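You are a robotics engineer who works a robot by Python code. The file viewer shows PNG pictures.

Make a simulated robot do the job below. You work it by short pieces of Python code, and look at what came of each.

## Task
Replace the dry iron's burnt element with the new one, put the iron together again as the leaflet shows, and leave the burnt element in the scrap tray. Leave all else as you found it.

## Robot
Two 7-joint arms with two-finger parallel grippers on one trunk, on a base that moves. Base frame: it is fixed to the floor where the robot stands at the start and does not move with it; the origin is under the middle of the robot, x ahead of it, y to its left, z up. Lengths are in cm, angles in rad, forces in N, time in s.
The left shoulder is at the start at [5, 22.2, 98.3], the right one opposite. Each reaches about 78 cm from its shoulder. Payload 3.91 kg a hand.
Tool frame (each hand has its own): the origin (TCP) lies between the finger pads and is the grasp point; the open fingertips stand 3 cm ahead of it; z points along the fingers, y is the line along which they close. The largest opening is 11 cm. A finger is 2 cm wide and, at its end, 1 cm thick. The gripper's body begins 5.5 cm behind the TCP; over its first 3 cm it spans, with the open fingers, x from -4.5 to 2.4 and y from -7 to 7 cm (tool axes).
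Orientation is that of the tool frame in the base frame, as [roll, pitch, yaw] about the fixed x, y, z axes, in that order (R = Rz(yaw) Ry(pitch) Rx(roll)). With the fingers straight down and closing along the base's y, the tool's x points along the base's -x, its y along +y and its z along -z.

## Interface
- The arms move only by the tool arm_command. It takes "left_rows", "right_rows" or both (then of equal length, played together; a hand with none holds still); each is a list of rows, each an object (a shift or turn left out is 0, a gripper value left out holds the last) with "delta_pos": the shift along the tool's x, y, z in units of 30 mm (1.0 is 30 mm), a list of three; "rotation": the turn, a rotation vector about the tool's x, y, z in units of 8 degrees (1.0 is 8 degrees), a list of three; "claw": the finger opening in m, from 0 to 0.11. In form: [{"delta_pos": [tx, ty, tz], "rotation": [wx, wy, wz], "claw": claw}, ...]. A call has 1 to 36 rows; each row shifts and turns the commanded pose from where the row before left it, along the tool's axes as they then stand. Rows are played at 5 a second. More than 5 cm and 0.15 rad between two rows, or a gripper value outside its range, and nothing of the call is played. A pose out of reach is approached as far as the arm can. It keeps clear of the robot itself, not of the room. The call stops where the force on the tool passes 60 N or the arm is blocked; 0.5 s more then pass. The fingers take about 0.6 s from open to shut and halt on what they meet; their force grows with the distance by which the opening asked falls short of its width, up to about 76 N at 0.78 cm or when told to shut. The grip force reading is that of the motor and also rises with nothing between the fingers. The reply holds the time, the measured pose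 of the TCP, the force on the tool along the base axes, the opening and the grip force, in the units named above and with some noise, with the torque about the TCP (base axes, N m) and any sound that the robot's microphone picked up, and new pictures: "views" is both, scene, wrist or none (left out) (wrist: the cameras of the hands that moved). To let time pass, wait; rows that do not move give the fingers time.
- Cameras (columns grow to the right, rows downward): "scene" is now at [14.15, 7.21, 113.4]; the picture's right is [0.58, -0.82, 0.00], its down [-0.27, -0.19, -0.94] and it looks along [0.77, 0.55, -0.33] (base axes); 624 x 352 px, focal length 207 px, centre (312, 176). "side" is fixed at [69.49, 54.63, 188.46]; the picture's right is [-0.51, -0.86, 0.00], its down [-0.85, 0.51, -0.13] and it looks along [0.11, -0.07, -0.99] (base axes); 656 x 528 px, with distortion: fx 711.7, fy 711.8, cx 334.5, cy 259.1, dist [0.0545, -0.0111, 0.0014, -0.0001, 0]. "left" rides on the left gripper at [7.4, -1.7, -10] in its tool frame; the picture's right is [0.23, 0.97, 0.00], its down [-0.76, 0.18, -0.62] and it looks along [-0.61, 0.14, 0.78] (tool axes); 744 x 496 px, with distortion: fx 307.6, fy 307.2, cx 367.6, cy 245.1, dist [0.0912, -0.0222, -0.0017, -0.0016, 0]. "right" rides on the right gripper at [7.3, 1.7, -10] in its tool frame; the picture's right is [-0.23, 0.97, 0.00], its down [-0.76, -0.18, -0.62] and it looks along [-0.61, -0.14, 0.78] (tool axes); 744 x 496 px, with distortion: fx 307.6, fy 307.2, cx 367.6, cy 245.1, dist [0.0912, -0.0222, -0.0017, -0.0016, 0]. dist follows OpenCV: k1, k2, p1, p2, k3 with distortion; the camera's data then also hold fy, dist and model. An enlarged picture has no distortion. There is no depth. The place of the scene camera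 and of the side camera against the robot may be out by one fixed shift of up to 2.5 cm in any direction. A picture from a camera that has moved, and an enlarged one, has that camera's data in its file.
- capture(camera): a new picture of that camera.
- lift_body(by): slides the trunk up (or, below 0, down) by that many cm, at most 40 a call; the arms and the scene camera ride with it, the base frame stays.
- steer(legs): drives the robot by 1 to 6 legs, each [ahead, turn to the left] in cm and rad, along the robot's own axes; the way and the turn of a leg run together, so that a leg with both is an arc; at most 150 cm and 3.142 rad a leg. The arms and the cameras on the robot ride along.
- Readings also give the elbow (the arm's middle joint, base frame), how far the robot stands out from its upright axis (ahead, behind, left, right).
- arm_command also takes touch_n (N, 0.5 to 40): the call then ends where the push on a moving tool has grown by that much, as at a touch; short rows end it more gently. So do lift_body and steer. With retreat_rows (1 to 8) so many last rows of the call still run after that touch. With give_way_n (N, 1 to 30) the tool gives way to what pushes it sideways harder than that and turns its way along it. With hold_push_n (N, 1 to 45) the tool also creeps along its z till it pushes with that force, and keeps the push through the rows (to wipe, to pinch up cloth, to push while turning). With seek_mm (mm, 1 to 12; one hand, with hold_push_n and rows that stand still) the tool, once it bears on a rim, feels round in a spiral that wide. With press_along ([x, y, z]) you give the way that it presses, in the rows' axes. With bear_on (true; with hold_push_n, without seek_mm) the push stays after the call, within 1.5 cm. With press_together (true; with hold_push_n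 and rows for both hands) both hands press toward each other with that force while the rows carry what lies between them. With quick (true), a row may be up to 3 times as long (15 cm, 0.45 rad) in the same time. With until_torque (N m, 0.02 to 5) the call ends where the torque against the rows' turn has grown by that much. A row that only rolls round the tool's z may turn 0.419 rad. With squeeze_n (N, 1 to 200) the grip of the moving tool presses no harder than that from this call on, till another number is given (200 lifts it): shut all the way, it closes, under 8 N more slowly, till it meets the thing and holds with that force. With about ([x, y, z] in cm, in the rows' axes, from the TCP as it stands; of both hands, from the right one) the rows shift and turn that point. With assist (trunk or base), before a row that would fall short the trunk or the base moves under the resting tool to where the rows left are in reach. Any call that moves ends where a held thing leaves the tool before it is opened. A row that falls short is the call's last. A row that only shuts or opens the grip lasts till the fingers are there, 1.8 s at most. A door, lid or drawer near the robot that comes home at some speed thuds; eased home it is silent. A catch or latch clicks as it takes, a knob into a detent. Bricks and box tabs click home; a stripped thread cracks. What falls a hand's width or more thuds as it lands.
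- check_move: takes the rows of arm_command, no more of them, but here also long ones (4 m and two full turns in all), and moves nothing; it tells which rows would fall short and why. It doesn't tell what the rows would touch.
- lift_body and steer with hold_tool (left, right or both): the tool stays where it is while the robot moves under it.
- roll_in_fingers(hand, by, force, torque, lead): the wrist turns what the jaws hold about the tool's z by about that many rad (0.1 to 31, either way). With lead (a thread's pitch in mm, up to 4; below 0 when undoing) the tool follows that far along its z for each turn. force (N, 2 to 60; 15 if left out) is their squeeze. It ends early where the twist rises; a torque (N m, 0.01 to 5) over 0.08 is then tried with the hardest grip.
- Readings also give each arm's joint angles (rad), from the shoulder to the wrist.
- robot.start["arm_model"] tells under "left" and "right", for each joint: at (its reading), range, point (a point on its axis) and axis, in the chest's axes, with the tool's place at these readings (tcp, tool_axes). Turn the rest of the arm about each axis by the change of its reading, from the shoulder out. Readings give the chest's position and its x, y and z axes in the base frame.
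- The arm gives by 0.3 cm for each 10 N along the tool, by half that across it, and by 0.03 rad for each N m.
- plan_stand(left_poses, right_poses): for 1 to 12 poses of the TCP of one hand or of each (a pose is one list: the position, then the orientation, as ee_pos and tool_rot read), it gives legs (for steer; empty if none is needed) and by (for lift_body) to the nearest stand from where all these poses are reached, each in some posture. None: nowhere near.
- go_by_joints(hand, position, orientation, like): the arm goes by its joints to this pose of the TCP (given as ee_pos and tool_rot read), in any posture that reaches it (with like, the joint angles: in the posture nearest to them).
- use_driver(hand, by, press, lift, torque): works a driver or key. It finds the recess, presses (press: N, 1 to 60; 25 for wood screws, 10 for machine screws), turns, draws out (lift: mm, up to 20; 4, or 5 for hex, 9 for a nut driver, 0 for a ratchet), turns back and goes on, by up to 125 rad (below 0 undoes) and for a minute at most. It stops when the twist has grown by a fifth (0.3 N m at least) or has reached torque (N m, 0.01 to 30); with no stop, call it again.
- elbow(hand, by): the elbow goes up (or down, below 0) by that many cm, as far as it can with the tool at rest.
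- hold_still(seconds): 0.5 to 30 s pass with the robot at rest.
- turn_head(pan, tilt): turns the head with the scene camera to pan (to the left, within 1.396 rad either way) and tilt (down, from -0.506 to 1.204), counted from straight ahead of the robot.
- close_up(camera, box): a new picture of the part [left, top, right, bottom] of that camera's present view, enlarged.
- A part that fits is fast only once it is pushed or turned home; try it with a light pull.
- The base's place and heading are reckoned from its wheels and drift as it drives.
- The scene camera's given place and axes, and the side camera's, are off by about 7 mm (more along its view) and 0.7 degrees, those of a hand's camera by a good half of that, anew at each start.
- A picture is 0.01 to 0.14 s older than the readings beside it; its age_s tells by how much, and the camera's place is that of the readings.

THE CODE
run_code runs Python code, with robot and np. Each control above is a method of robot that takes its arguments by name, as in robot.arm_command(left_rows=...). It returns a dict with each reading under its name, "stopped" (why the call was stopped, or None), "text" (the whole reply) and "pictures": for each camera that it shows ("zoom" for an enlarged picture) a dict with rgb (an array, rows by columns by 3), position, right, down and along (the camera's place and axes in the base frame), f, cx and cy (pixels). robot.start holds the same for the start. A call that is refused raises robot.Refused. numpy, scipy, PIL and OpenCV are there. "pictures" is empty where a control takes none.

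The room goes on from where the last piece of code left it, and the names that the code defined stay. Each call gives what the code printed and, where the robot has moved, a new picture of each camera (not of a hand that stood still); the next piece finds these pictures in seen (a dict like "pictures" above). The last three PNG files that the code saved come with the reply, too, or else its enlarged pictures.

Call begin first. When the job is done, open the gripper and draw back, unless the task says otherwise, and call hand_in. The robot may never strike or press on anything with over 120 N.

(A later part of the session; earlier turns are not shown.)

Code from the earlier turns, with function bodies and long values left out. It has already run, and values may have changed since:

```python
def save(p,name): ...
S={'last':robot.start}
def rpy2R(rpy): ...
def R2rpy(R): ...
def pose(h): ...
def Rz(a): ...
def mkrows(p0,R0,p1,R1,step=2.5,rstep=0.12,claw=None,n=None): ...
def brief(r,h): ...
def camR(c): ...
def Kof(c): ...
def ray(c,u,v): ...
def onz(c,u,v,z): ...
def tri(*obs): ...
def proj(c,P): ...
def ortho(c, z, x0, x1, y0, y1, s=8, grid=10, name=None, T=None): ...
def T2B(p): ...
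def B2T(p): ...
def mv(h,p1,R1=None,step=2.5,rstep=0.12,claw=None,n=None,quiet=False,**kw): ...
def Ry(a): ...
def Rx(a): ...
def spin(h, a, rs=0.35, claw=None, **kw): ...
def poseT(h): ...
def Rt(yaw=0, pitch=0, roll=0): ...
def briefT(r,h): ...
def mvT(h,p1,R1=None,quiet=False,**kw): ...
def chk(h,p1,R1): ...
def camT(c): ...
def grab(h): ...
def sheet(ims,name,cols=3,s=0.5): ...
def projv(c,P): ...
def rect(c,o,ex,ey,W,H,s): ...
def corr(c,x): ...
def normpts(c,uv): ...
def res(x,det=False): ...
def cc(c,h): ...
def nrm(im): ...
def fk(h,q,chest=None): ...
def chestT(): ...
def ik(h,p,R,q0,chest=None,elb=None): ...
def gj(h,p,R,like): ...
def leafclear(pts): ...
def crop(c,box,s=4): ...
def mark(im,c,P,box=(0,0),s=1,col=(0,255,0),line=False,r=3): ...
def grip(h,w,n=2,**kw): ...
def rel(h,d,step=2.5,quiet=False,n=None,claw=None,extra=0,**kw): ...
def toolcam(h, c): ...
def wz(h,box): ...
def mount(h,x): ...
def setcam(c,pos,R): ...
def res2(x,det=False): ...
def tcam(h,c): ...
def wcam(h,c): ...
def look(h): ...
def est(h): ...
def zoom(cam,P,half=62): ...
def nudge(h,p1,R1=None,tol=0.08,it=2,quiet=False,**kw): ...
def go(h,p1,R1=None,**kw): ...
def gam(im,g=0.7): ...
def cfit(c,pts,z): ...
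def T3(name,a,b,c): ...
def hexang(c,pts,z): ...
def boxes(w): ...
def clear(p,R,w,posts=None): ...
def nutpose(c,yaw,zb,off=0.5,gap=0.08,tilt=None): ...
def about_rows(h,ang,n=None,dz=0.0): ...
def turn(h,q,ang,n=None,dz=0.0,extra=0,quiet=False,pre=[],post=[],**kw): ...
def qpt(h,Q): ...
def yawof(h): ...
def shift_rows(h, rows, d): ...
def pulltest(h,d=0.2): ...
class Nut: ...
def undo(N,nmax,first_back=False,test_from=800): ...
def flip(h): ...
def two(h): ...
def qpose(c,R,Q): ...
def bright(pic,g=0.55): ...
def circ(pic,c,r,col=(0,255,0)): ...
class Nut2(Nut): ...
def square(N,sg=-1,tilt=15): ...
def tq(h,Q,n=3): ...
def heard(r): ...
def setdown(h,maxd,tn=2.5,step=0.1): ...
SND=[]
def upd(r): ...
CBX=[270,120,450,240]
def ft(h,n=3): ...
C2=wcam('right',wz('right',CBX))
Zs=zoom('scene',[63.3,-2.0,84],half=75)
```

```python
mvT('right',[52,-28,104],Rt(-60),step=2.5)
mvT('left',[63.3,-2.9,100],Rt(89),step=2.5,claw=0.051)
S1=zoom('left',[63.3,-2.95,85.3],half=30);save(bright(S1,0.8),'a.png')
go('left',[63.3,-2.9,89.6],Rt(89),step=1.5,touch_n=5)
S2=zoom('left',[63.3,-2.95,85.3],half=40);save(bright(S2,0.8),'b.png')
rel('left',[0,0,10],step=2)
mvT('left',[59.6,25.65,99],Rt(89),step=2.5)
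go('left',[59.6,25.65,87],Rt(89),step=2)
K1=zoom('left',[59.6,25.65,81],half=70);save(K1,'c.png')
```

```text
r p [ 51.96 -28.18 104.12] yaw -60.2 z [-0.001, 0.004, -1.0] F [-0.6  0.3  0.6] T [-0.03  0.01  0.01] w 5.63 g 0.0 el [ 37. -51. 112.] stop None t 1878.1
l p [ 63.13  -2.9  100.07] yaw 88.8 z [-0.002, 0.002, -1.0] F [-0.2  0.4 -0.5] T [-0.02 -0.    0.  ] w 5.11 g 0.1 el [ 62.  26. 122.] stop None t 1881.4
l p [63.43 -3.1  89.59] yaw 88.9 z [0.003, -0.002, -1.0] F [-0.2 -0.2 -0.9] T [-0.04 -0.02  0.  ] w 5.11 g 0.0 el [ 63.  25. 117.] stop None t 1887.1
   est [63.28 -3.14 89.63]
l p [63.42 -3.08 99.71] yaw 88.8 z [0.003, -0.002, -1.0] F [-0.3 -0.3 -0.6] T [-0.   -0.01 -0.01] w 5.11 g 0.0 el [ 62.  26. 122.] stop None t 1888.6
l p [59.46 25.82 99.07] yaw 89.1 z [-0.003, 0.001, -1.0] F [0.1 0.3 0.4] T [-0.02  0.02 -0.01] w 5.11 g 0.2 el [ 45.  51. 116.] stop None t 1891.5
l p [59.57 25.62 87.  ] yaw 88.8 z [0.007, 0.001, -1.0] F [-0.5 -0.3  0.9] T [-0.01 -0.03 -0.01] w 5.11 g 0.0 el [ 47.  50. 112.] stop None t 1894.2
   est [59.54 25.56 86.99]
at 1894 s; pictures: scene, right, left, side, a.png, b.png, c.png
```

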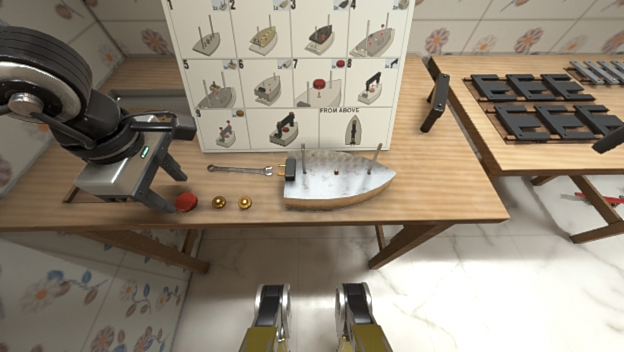

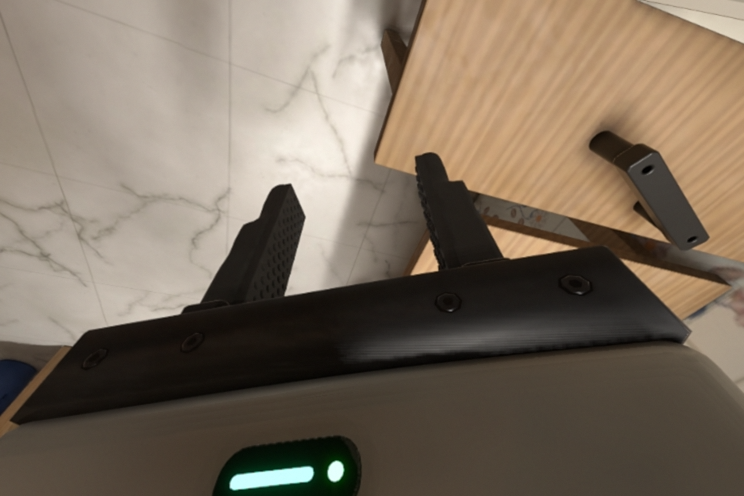

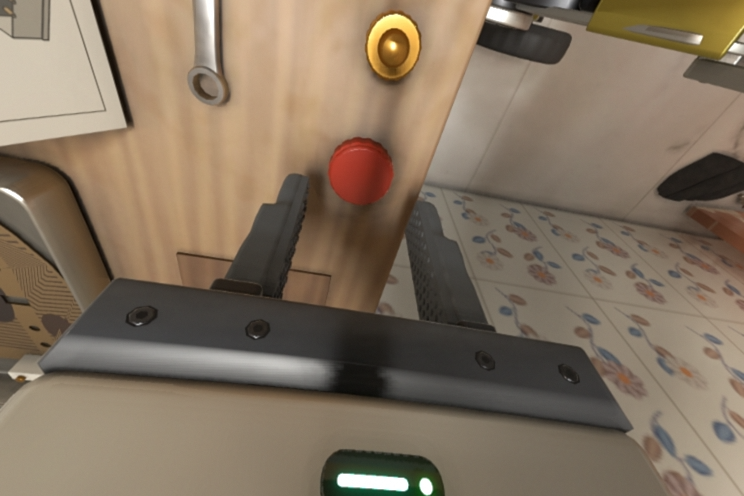

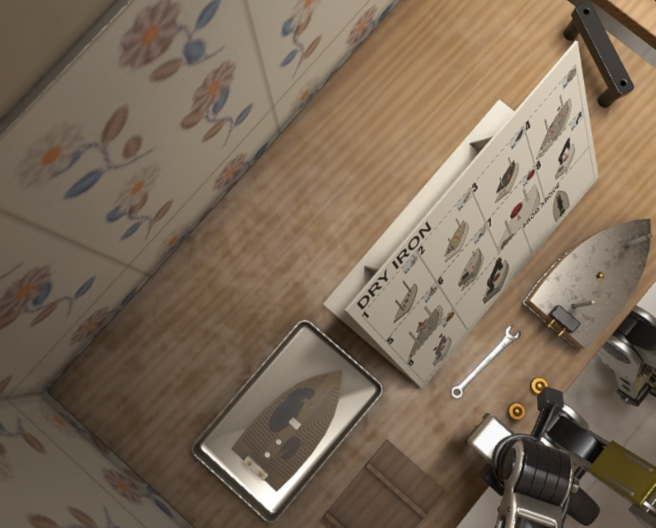

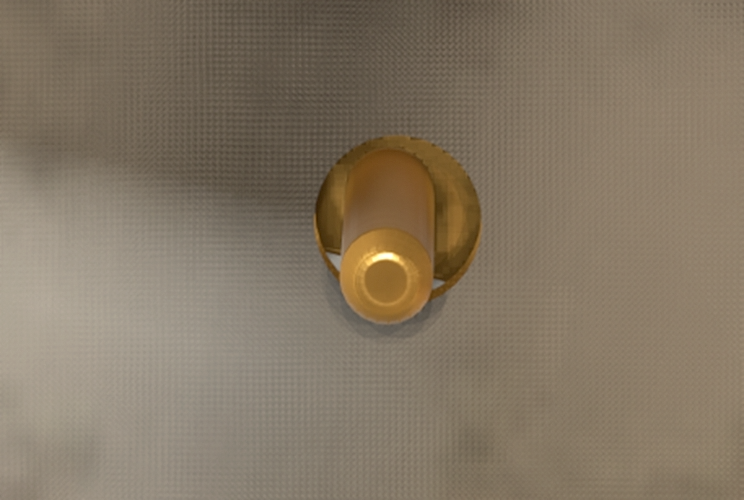

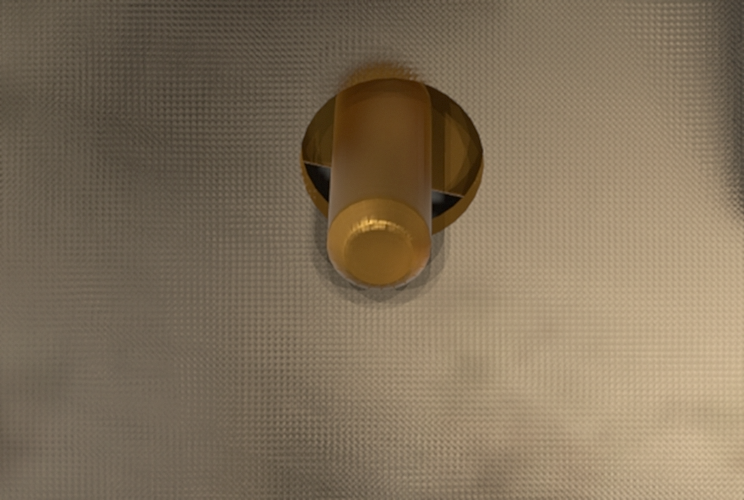

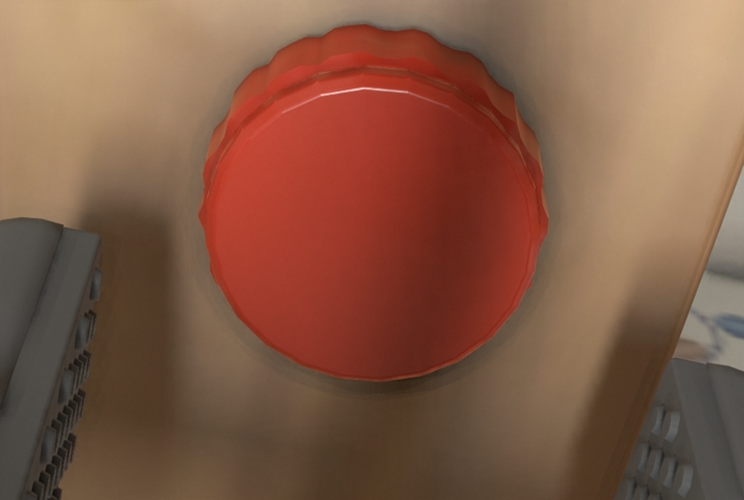

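```python
SP=tri((S1,385,281),(S2,379,255));print(SP, onz(S1,385,281,85.55),onz(S2,379,255,85.55))
kp=[(368,89),(411,93),(450,108),(320,94),(280,113),(372,378),(300,363),(450,360),(214,250),(535,240)]
for z in (81.1,81.3,81.5): print(z,cfit(K1,kp,z))
print(cfit(K1,[(362,24),(415,30),(468,53),(312,38),(258,68),(228,118),(514,94)],80.0))
```

```text
(array([63.16, -2.53, 84.61]), [0.02, 0.02]) [63.19 -2.84 85.55] [63.28 -3.06 85.55]
81.1 (array([59.61, 25.53, 81.1 ]), np.float64(1.705), 0.016)
81.3 (array([59.62, 25.43, 81.3 ]), np.float64(1.684), 0.015)
81.5 (array([59.64, 25.33, 81.5 ]), np.float64(1.663), 0.015)
(array([59.6, 25.4, 80. ]), np.float64(1.819), 0.016)
at 1894 s; pictures: none, as the robot has not moved
```

```python
go('left',[59.62,25.42,83.25],Rt(89),step=0.7,touch_n=3)
grip('left',0.0,2,squeeze_n=35)
K2=zoom('left',[59.62,25.42,81],half=75);save(K2,'a.png')
print(K2['tool'][0])
```

```text
l p [59.54 25.49 83.34] yaw 89.3 z [0.003, -0.0, -1.0] F [ 0.5  0.2 -0.5] T [-0.01  0.01  0.01] w 5.11 g 0.0 el [ 48.  50. 111.] stop None t 1897.3
   est [59.51 25.45 83.27]
l p [59.53 25.5  83.33] yaw 88.7 z [0.002, 0.002, -1.0] F [ 0.1 -0.4  0.2] T [0.01 0.03 0.  ] w 3.68 g 30.2 el [ 48.  50. 111.] stop None t 1898.9
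[59.56 25.44 83.28]
at 1899 s; pictures: scene, left, side, a.png
```

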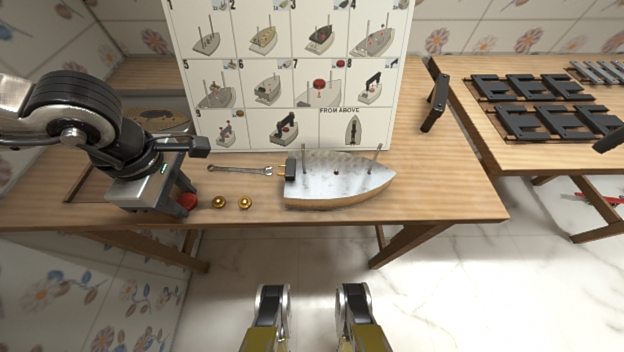

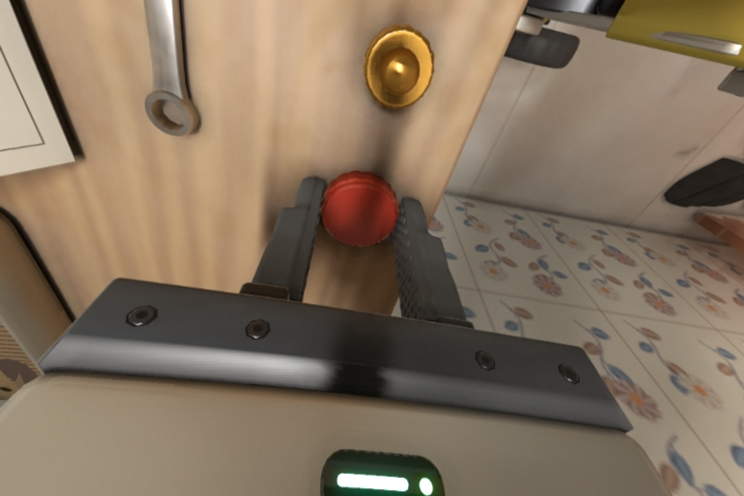

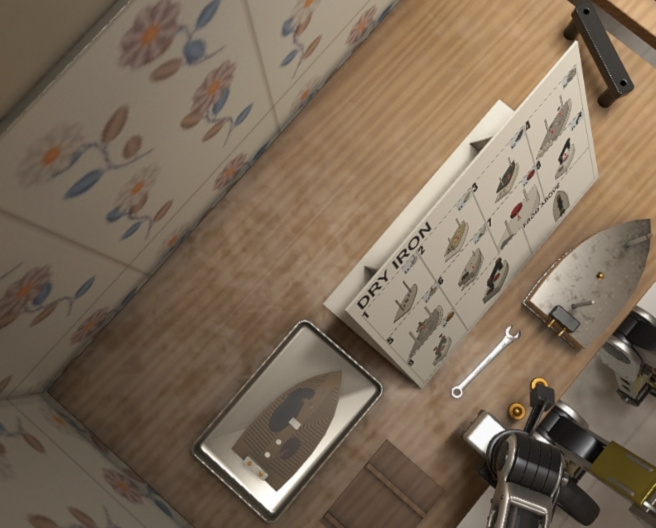

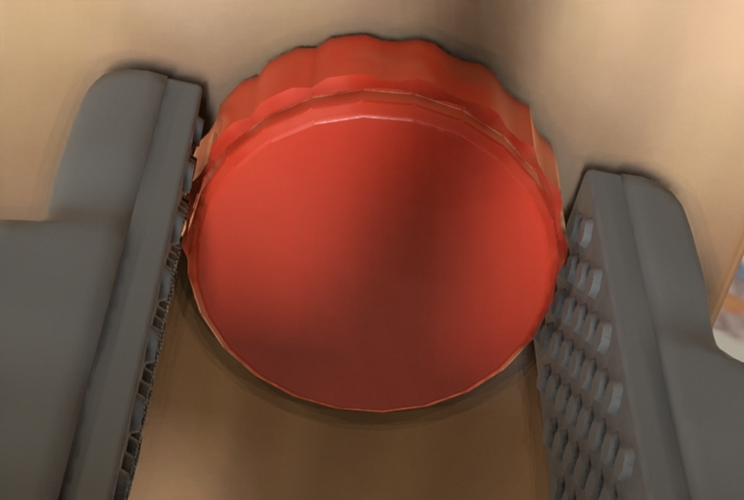

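```python
kb=cfit(K2,[(360,34),(418,39),(478,62),(530,105),(303,47),(252,76)],80.0);print(kb)
kp=[(365,117),(413,122),(460,140),(315,125),(270,143),(380,409),(290,393),(470,386),(199,250),(556,262)]
for z in (81.2,81.3,81.4): print(z,cfit(K2,kp,z))
p,RK=K2['tool'];kt=cfit(K2,kp,81.3)[0];QK=RK.T@(np.array([kt[0],kt[1],80.0])-p);print(QK,RK[:,2])
rel('left',[0,0,2],step=0.7)
rel('left',[0,0,13.5],step=2)
pt=qpose([63.24,-2.93,89.5],RK,QK)
mvT('left',[pt[0],pt[1],99],RK,step=2.5)
go('left',pt,RK,step=1,touch_n=4)
K3=zoom('left',[63.24,-2.93,86.3],half=45);save(bright(K3,0.8),'a.png')
print(projv(K3,[63.24,-2.93,85.55]))
```

```text
(array([59.55, 25.53, 80.  ]), np.float64(1.875), 0.005)
81.2 (array([59.55, 25.57, 81.2 ]), np.float64(1.69), 0.023)
81.3 (array([59.56, 25.51, 81.3 ]), np.float64(1.677), 0.023)
81.4 (array([59.57, 25.44, 81.4 ]), np.float64(1.663), 0.022)
[-0.06  0.01  3.28] [ 0.  0. -1.]
l p [59.63 25.43 85.18] yaw 88.7 z [0.002, 0.002, -1.0] F [ 0.9  0.3 -0.6] T [-0.01  0.   -0.01] w 3.68 g 29.3 el [ 47.  50. 112.] stop None t 1900.0
l p [59.49 25.58 98.7 ] yaw 88.7 z [0.002, 0.002, -1.0] F [-0.2  0.3 -0.8] T [-0.04 -0.01  0.03] w 3.68 g 30.3 el [ 45.  51. 116.] stop None t 1901.9
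l p [63.62 -3.1  98.83] yaw 89.0 z [0.002, 0.008, -1.0] F [ 0.   0.  -0.4] T [ 0.02  0.02 -0.04] w 3.68 g 30.0 el [ 62.  25. 122.] stop None t 1904.8
l p [63.27 -2.91 92.91] yaw 88.8 z [-0.0, 0.006, -1.0] F [-1.   0.8 -0.2] T [-0.02 -0.02 -0.03] w 3.68 g 29.9 el [ 63.  25. 119.] stop None t 1908.5
   est [63.26 -2.91 92.79]
[[372.68 201.5 ]]
at 1909 s; pictures: scene, left, side, a.png
```

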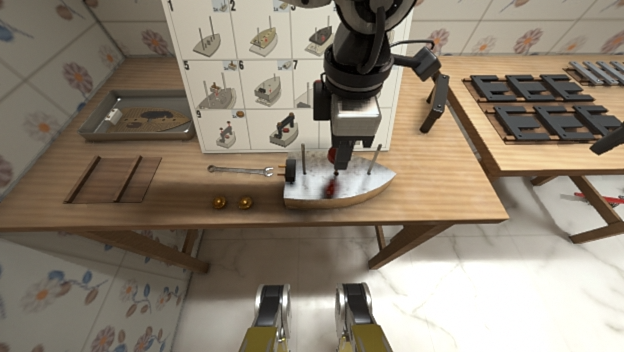

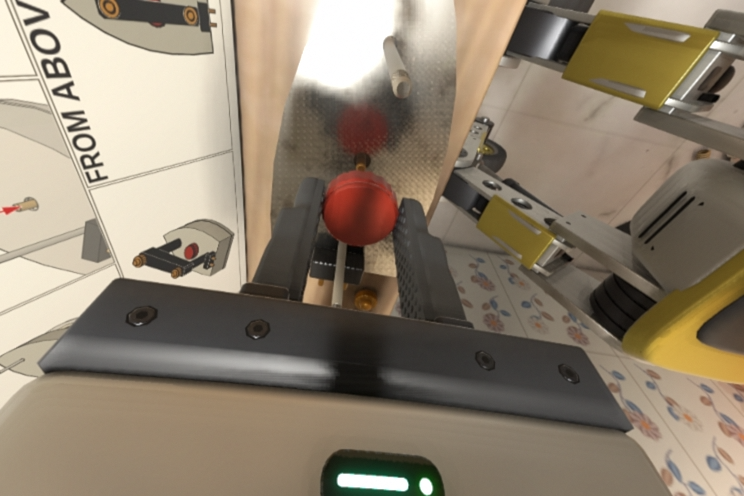

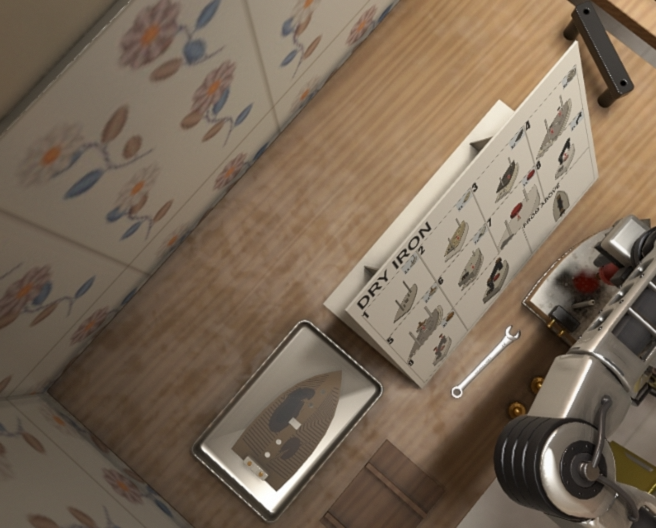

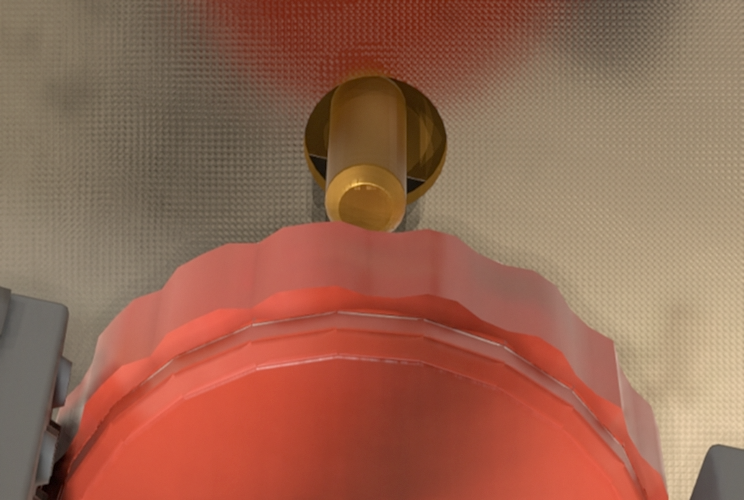

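```python
Ps=onz(K3,364,205,85.55);p,R=K3['tool'];print(Ps,p+R@QK)
pt=qpose([Ps[0],Ps[1]-0.01,85.9],RK,QK)
go('left',pt,RK,step=0.5,touch_n=3)
nudge('left',pt,RK,tol=0.05,it=2)
p,R=est('left');print(p+R@QK)
t=setdown('left',1.3,2.5,0.06)
p,R=est('left');print(p+R@QK,ft('left'))
Zs=zoom('scene',[63.3,-2.9,85.5],half=35);save(bright(Zs,0.8),'b.png')
```

```text
[63.3  -2.89 85.55] [63.25 -2.83 89.51]
l p [63.43 -3.03 89.23] yaw 88.8 z [0.005, -0.001, -1.0] F [ 0.2 -0.6 -0.4] T [ 0.01  0.05 -0.01] w 3.68 g 29.9 el [ 63.  25. 117.] stop None t 1912.1
   est [63.34 -3.04 89.1 ]
l p [63.29 -2.94 89.21] yaw 88.8 z [0.005, 0.001, -1.0] F [-0.4 -0.4 -0.3] T [ 0.02 -0.01  0.  ] w 3.68 g 29.7 el [ 63.  25. 117.] stop None t 1913.2
   est [63.24 -3.   89.21]
[63.24 -2.93 85.93]
l p [63.35 -2.94 88.57] yaw 88.8 z [0.003, 0.001, -1.0] F [-1.2 -0.3  0. ] T [ 0.02  0.   -0.02] w 3.68 g 29.5 el [ 63.  24. 117.] stop None t 1916.5
   touched stopped in row 12 (left hand): the force on the tool changed []
[63.31 -2.89 85.33] (array([-0.55,  0.03, -0.21]), array([ 0.  ,  0.01, -0.01]))
at 1918 s; pictures: scene, left, side, b.png
```

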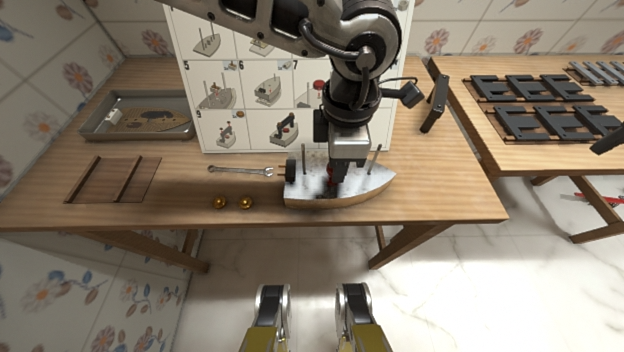

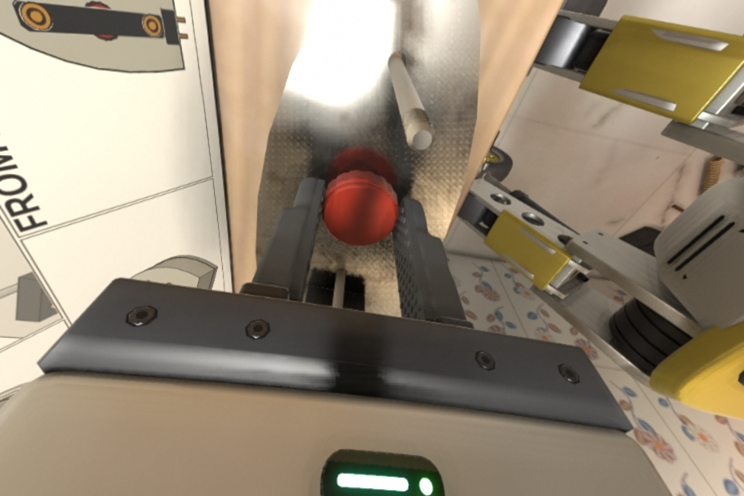

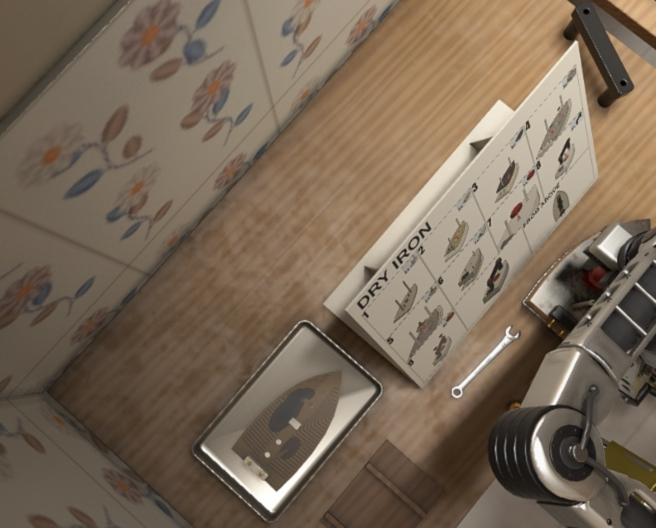

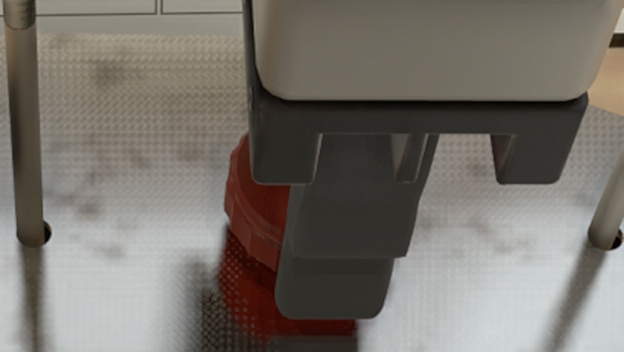

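```python
for i in range(14):
    f,t=ft('left',1)
    d=np.array([np.clip(f[0]*0.015,-0.04,0.04),np.clip(f[1]*0.015,-0.04,0.04),-0.08])
    r=rel('left',d,n=1,extra=2,quiet=True)
    p,R=est('left');f,t=ft('left',1);print(p+R@QK,f)
    if f[2]>7 or np.linalg.norm(f[:2])>5: break
print(SND)
```

```text
[63.26 -2.98 85.28] [-0.9   1.91  0.51]
[63.31 -3.02 85.25] [-0.11  0.85  0.09]
[63.25 -2.92 85.11] [-0.22 -0.47 -0.17]
[63.25 -2.92 85.1 ] [-0.34 -1.45 -0.16]
[63.22 -2.92 85.01] [-0.44 -0.39  0.19]
[63.2  -2.88 84.94] [-0.15  0.01 -0.2 ]
[63.28 -3.   84.81] [ 0.12 -0.34 -0.45]
[63.3  -2.97 84.68] [-0.04 -0.13 -0.68]
[63.29 -2.98 84.69] [ 0.22 -0.15 -0.14]
[63.17 -2.89 84.62] [-0.   -0.64 -0.37]
   SOUND 1936.7 heard: snap, pop
[63.17 -2.88 84.64] [ 0.21 -2.35  2.37]
[63.26 -2.91 84.6 ] [-0.83 -0.45  4.47]
[63.22 -2.9  84.58] [0.03 1.5  7.16]
[(1936.7, 'heard: snap, pop')]
at 1941 s; pictures: scene, left, side
```

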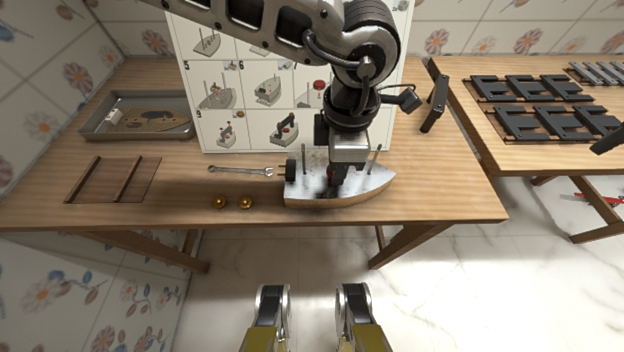

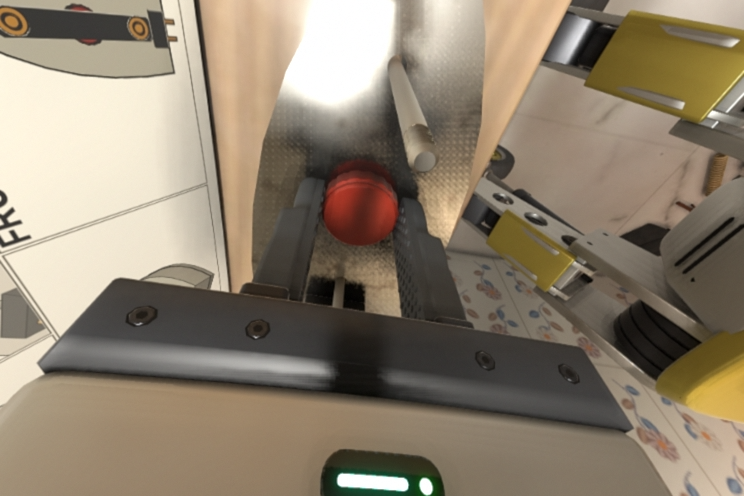

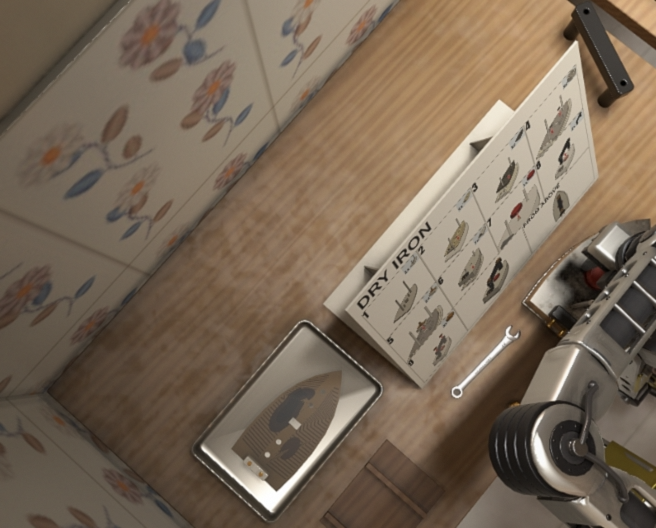

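```python
for i in range(8):
    f,t=ft('left',1)
    d=np.array([np.clip(f[0]*0.015,-0.04,0.04),np.clip(f[1]*0.015,-0.04,0.04),0.08])
    r=rel('left',d,n=1,extra=2,quiet=True)
    p,R=est('left');f,t=ft('left',1);print(p+R@QK,f,t)
    if f[2]<-2.2 or (p+R@QK)[2]>84.95: break
```

```text
[63.27 -2.86 84.6 ] [ 0.47 -0.17  5.02] [ 0.    0.   -0.03]
[63.28 -2.85 84.65] [-1.08 -0.36  2.81] [-0.    0.02 -0.03]
[63.27 -2.85 84.64] [-0.08 -0.52  2.68] [-0.01 -0.04  0.  ]
[63.26 -2.84 84.64] [-0.36 -0.13  0.18] [0.01 0.01 0.01]
[63.24 -2.93 84.69] [-0.12 -0.09 -0.53] [ 0.03 -0.02  0.01]
[63.29 -2.92 84.78] [ 0.35 -0.22 -0.27] [-0.03 -0.01 -0.01]
[63.3  -2.9  84.86] [-0.36  0.05 -0.8 ] [ 0.02 -0.01  0.02]
[63.31 -2.9  84.86] [-0.28 -0.15 -0.4 ] [-0.   -0.01  0.  ]
at 1954 s; pictures: scene, side
```

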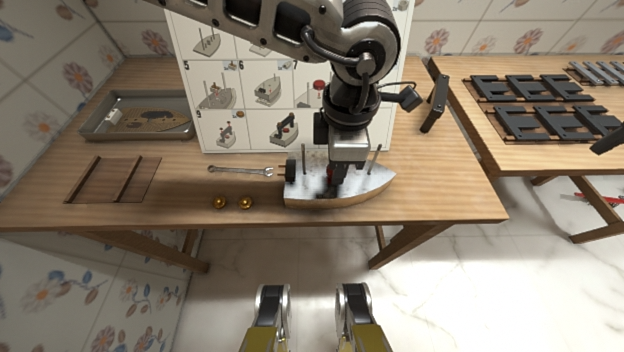

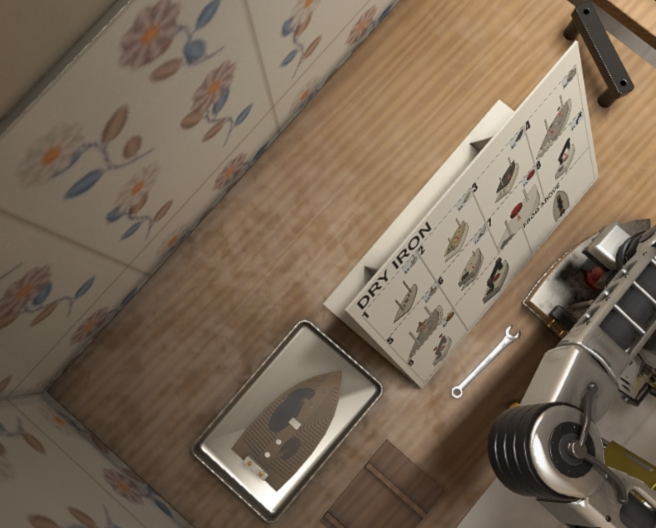

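```python
r=upd(robot.hold_still(seconds=8));print('hang',B2T(r['left_mean force']))
for i in range(9):
    r=rel('left',[0,0,0.15],n=1,extra=2,quiet=True)
    p,R=est('left');f,t=ft('left',2);print(p+R@QK,f,t)
    if f[2]<-1.6 or (p+R@QK)[2]>86.15: break
Zs=zoom('scene',[63.3,-2.9,85.0],half=35);save(bright(Zs,0.7),'b.png')
K3=zoom('left',[63.24,-2.93,85],half=70);save(bright(K3,0.8),'a.png')
```

```text
hang [ 0.01 -0.   -0.44]
[63.21 -2.89 85.07] [-0.11  0.17 -0.34] [0.01 0.01 0.  ]
[63.26 -2.98 85.18] [-0.06  0.   -0.54] [-0.01 -0.    0.01]
[63.3  -2.95 85.36] [-0.23  0.08 -2.94] [-0.07  0.01  0.01]
at 1967 s; pictures: scene, left, side, b.png, a.png
```

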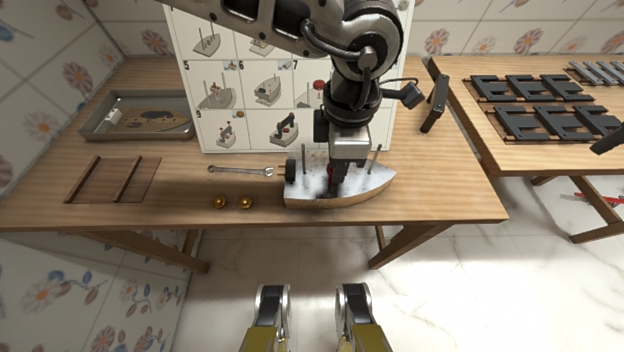

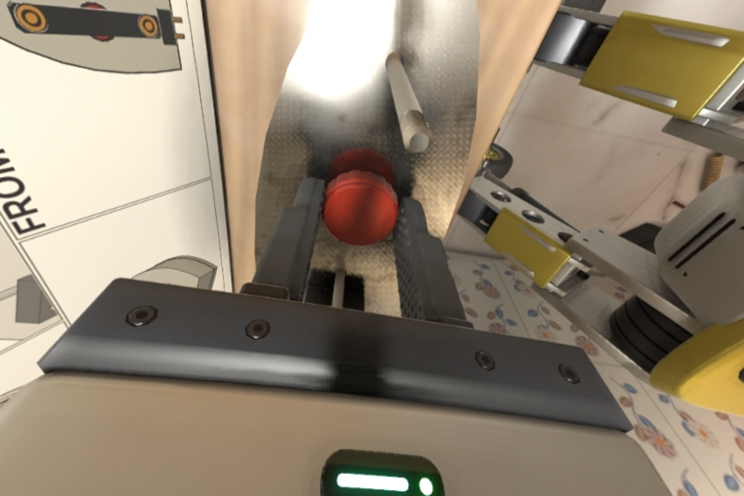

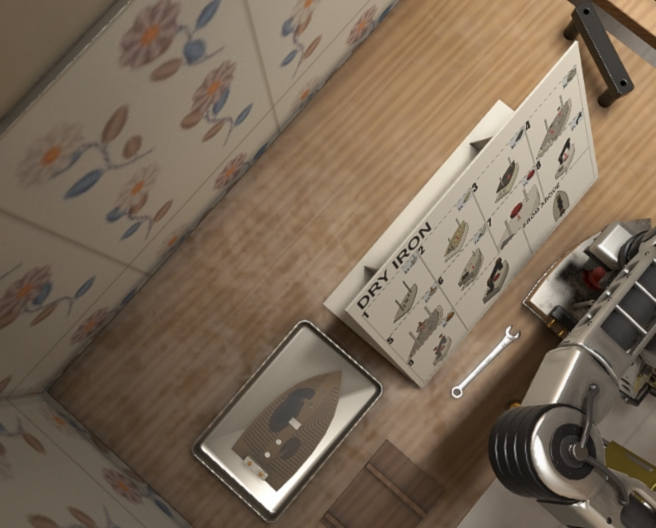

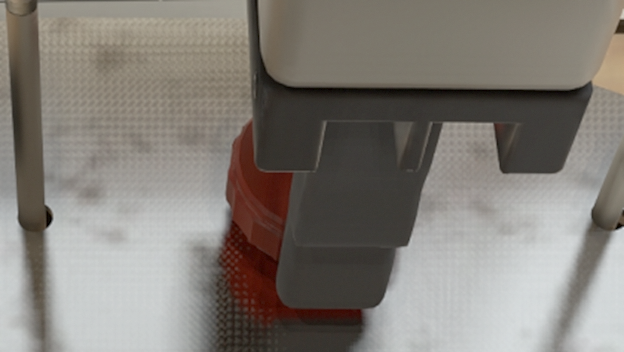

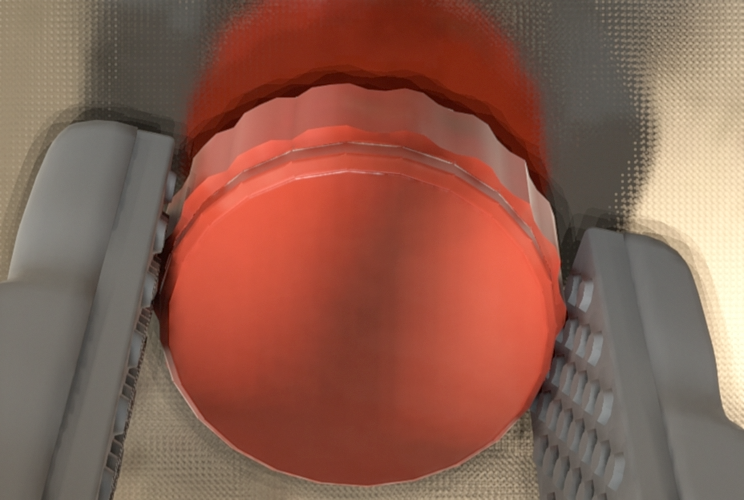

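```python
def creep(h,Qx,dz,n,fz=5,fl=5,zstop=None):
    for i in range(n):
        f,t=ft(h,1)
        d=np.array([np.clip(f[0]*0.015,-0.04,0.04),np.clip(f[1]*0.015,-0.04,0.04),dz])
        k=len(SND)
        r=rel(h,d,n=1,extra=2,quiet=True)
        p,R=est(h);f,t=ft(h,1);print(p+R@Qx,f,t)
        if abs(f[2])>fz or np.linalg.norm(f[:2])>fl or len(SND)>k: break
        if zstop is not None and np.sign(dz)*((p+R@Qx)[2]-zstop)>0: break
creep('left',QK,-0.08,16,fz=6)
```

```text
[63.21 -2.87 85.29] [ 0.07 -0.32 -2.39] [0.01 0.01 0.02]
[63.3  -2.92 85.24] [ 0.12 -0.1   0.02] [-0.02 -0.02 -0.03]
[63.18 -2.98 85.16] [0.26 0.27 0.42] [-0.03 -0.07  0.03]
[63.2  -2.99 85.11] [1.04 0.06 1.53] [-0.01 -0.1   0.  ]
[63.25 -2.98 84.95] [ 0.85  0.51 -0.4 ] [-0.02 -0.05 -0.01]
[63.25 -2.98 84.89] [-0.45 -0.17 -0.26] [ 0.    0.03 -0.03]
[63.28 -2.92 84.82] [-0.39 -0.3  -0.28] [0.02 0.02 0.04]
[63.27 -2.93 84.81] [-0.34  0.04 -0.81] [0.03 0.03 0.02]
[63.22 -3.01 84.69] [-0.25  1.55 -0.41] [ 0.09 -0.03  0.  ]
[63.38 -3.03 84.66] [0.89 0.74 0.45] [ 0.03 -0.02  0.  ]
[63.38 -3.02 84.66] [-0.2   0.53  0.55] [-0.   -0.03  0.01]
[63.39 -3.02 84.66] [-0.09  0.43  2.64] [ 0.    0.03 -0.01]
[63.39 -3.04 84.65] [-0.29  0.7   4.88] [ 0.03 -0.01  0.03]
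[63.3  -3.02 84.62] [ 0.63 -0.26  6.69] [-0.   -0.01  0.01]
at 1991 s; pictures: scene, left, side
```

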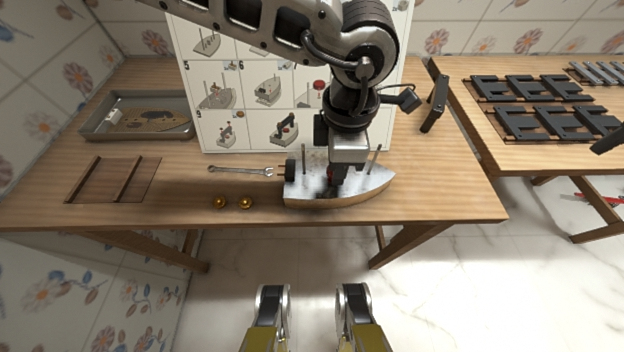

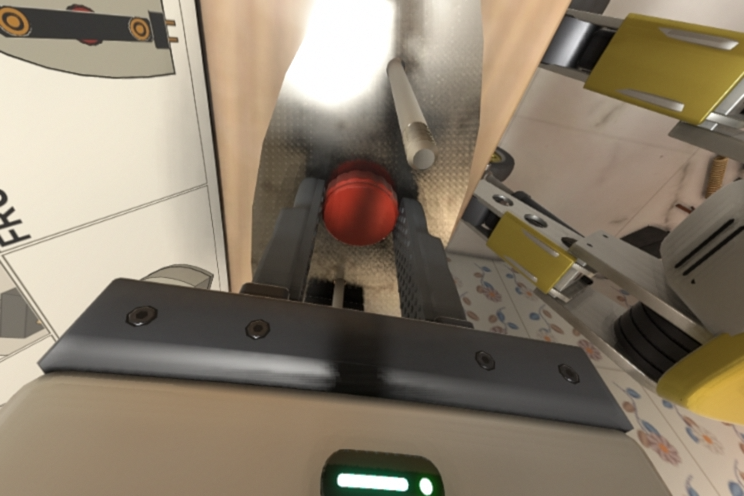

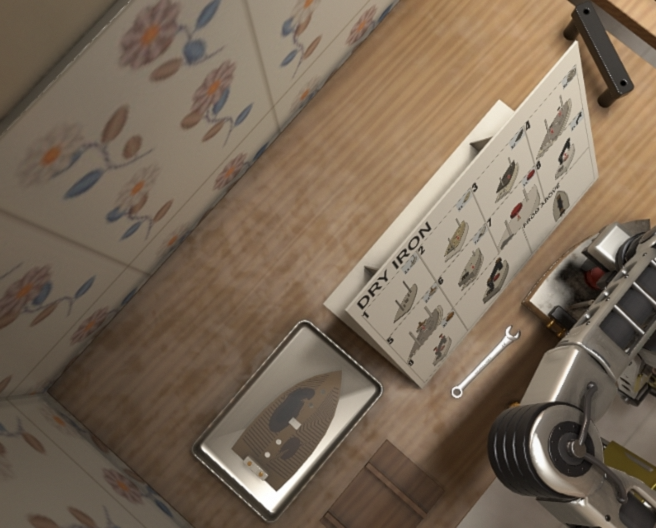

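```python
import linecache
ks=sorted([k for k in linecache.cache if k.startswith('code')],key=lambda s:int(s[4:]))
print(len(ks))
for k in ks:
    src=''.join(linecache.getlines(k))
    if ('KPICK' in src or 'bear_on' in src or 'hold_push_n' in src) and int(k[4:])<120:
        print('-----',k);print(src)
```

```text
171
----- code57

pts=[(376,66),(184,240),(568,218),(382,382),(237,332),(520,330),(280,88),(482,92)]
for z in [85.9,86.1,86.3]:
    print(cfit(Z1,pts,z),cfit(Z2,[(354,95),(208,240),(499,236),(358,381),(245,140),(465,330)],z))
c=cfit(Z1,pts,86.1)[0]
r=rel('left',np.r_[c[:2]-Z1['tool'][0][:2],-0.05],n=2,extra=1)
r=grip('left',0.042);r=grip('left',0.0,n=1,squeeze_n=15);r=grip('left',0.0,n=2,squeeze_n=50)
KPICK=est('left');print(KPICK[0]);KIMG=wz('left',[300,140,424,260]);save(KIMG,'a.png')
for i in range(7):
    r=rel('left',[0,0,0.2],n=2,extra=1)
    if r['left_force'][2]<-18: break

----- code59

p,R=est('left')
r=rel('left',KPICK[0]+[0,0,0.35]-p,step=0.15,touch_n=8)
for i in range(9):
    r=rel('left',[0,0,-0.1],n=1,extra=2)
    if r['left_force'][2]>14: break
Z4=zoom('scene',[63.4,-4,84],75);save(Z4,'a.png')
at 1991 s; pictures: none, as the robot has not moved
```

```python
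rel('left',[0,0,0.25],n=2,extra=2)
grip('left',0.051,2)
K3=zoom('left',[63.24,-2.93,85.5],half=80);save(bright(K3,0.8),'a.png')
rel('left',[0,0,3],step=1,touch_n=4)
rel('left',[0,0,11],step=2)
mvT('left',[63,20,106],Rt(0),step=2.5)
print(S['last']['left_joint angles'],S['last']['chest position'])
```

```text
l p [63.36 -3.02 88.07] yaw 88.6 z [0.003, 0.006, -1.0] F [-0.4 -1.9  2.6] T [-0.08  0.01  0.  ] w 3.68 g 30.3 el [ 63.  24. 116.] stop None t 1991.9
l p [63.36 -2.98 88.05] yaw 88.6 z [0.003, 0.006, -1.0] F [0.3 0.1 0.1] T [-0.   -0.01 -0.01] w 5.1 g 0.0 el [ 63.  24. 117.] stop None t 1992.7
l p [63.25 -2.93 90.89] yaw 88.5 z [0.003, 0.004, -1.0] F [-0.8  0.3 -0.5] T [-0.01 -0.03 -0.04] w 5.1 g 0.1 el [ 63.  25. 118.] stop None t 1994.3
l p [ 63.38  -2.85 101.87] yaw 88.5 z [0.003, 0.004, -1.0] F [ 0.6 -0.3  0.8] T [ 0.    0.04 -0.01] w 5.1 g 0.1 el [ 61.  26. 123.] stop None t 1995.9
l p [ 62.75  19.99 106.11] yaw 0.2 z [-0.003, -0.001, -1.0] F [ 0.9 -0.4 -0.2] T [ 0.   -0.02  0.  ] w 5.1 g 0.1 el [ 53.  46. 117.] stop None t 1999.0
[1.915, 0.916, -1.433, 2.117, -1.164, 1.805, -1.873] [27.28, 10.61, 110.8]
at 1999 s; pictures: scene, left, side, a.png
```

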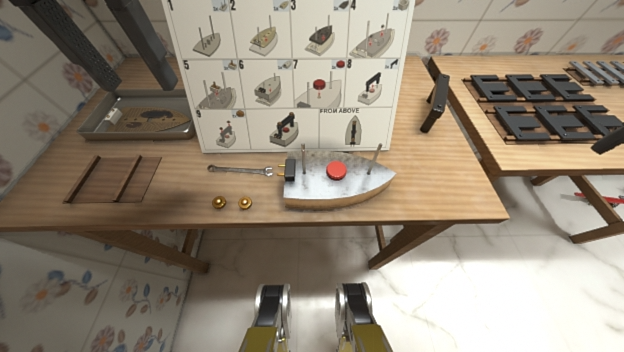

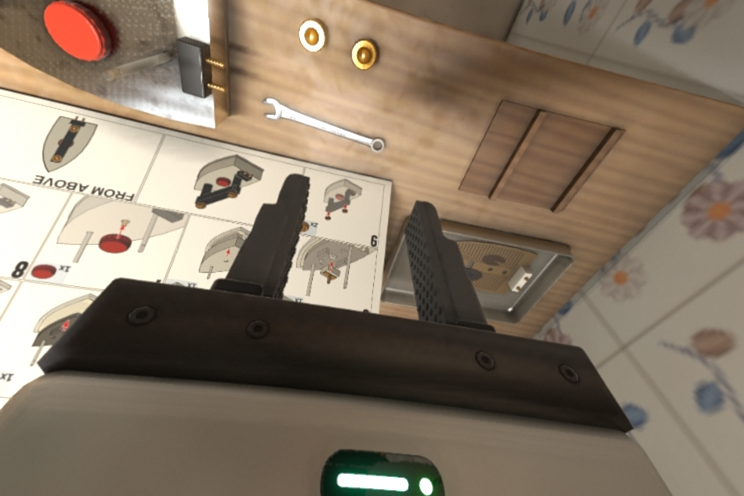

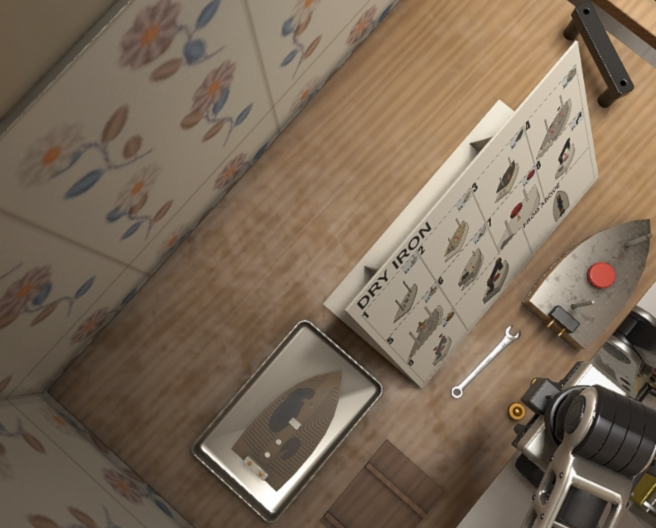

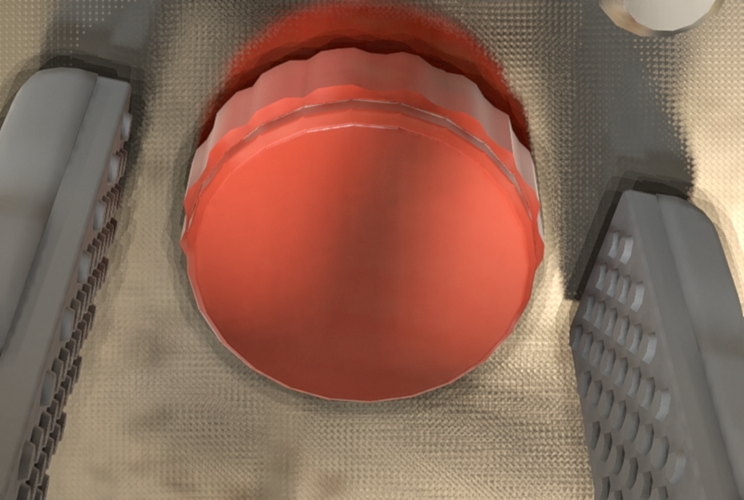

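```python
flip('left')
print(chk('left',[63.3,-2.95,100],Rt(-90)))
```

```text
l p [ 68.71   1.9  122.95] yaw -51.4 z [0.295, -0.948, -0.119] F [-0.1 -0.5 -0.3] T [0.01 0.02 0.01] w 5.1 g 0.1 el [ 53.  46. 117.] stop None t 2001.3
[1.89, 0.913, -1.405, 2.114, -1.183, 0.367, -1.859]
l p [ 68.75   1.91 122.98] yaw -51.0 z [0.299, -0.947, -0.12] F [-0.2  0.9  0.4] T [-0.03 -0.02  0.01] w 5.1 g 0.1 el [ 54.  46. 116.] stop None t 2005.9
[1.812, 0.901, -1.321, 2.114, 1.878, -0.41, 1.332]
l p [ 62.6   19.96 106.09] yaw 0.2 z [0.001, -0.003, -1.0] F [-0.4  0.  -0.4] T [-0.   -0.01 -0.03] w 5.1 g 0.0 el [ 53.  46. 117.] stop None t 2008.5
[1.878, 0.922, -1.4, 2.129, 1.96, -1.812, 1.278]
every row is in reach
at 2009 s; pictures: scene, side
```

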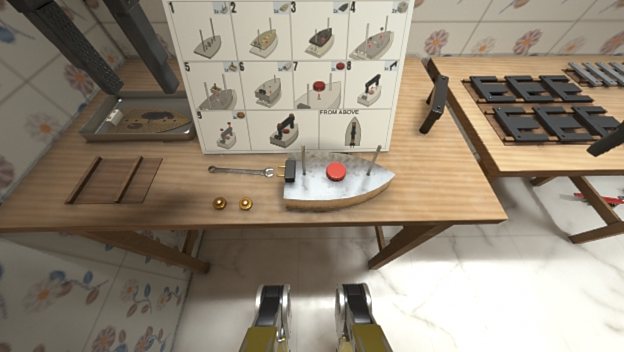

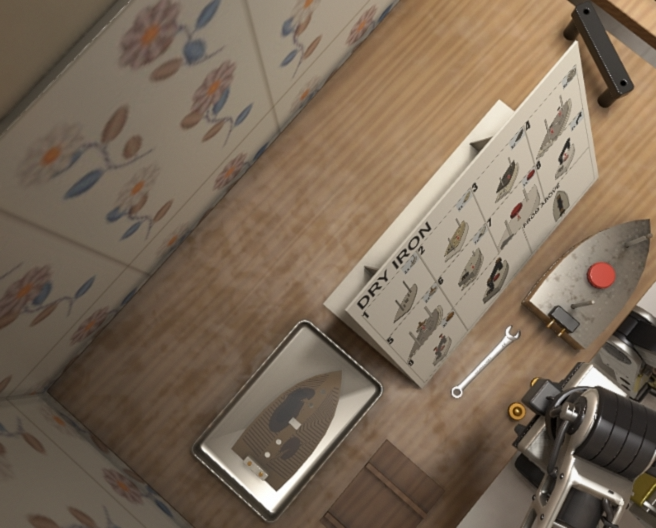

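```python
mvT('left',[63.3,-2.9,101],Rt(-90),step=2.5)
go('left',[63.3,-2.9,92],Rt(-90),step=1.5,touch_n=5)
go('left',[63.3,-2.9,87.95],Rt(-90),step=0.7,touch_n=4)
K3=zoom('left',[63.3,-2.9,85.5],half=80);save(bright(K3,0.8),'a.png')
print(S['last']['right_joint angles'],poseT('right')[0],yawof('right'))
```

```text
l p [ 63.37  -2.89 100.98] yaw -90.2 z [-0.004, 0.002, -1.0] F [-0.  -0.1  0.9] T [0.02 0.02 0.  ] w 5.1 g 0.1 el [ 64.  26. 115.] stop None t 2011.7
l p [63.24 -2.78 91.88] yaw -90.0 z [0.002, 0.004, -1.0] F [-0.1  0.1 -0.1] T [ 0.01 -0.03  0.  ] w 5.1 g 0.1 el [ 64.  26. 111.] stop None t 2017.0
   est [63.34 -2.88 91.87]
l p [63.26 -2.81 87.93] yaw -89.8 z [0.003, -0.004, -1.0] F [0.5 1.  0.1] T [-0.   -0.01  0.01] w 5.1 g 0.0 el [ 64.  26. 108.] stop None t 2019.9
   est [63.32 -2.93 87.94]
[1.766, 1.517, -1.145, 2.471, -1.051, 1.93, -1.038] [ 51.98 -28.18 104.12] -60.35998918104172
at 2020 s; pictures: scene, left, side, a.png
```

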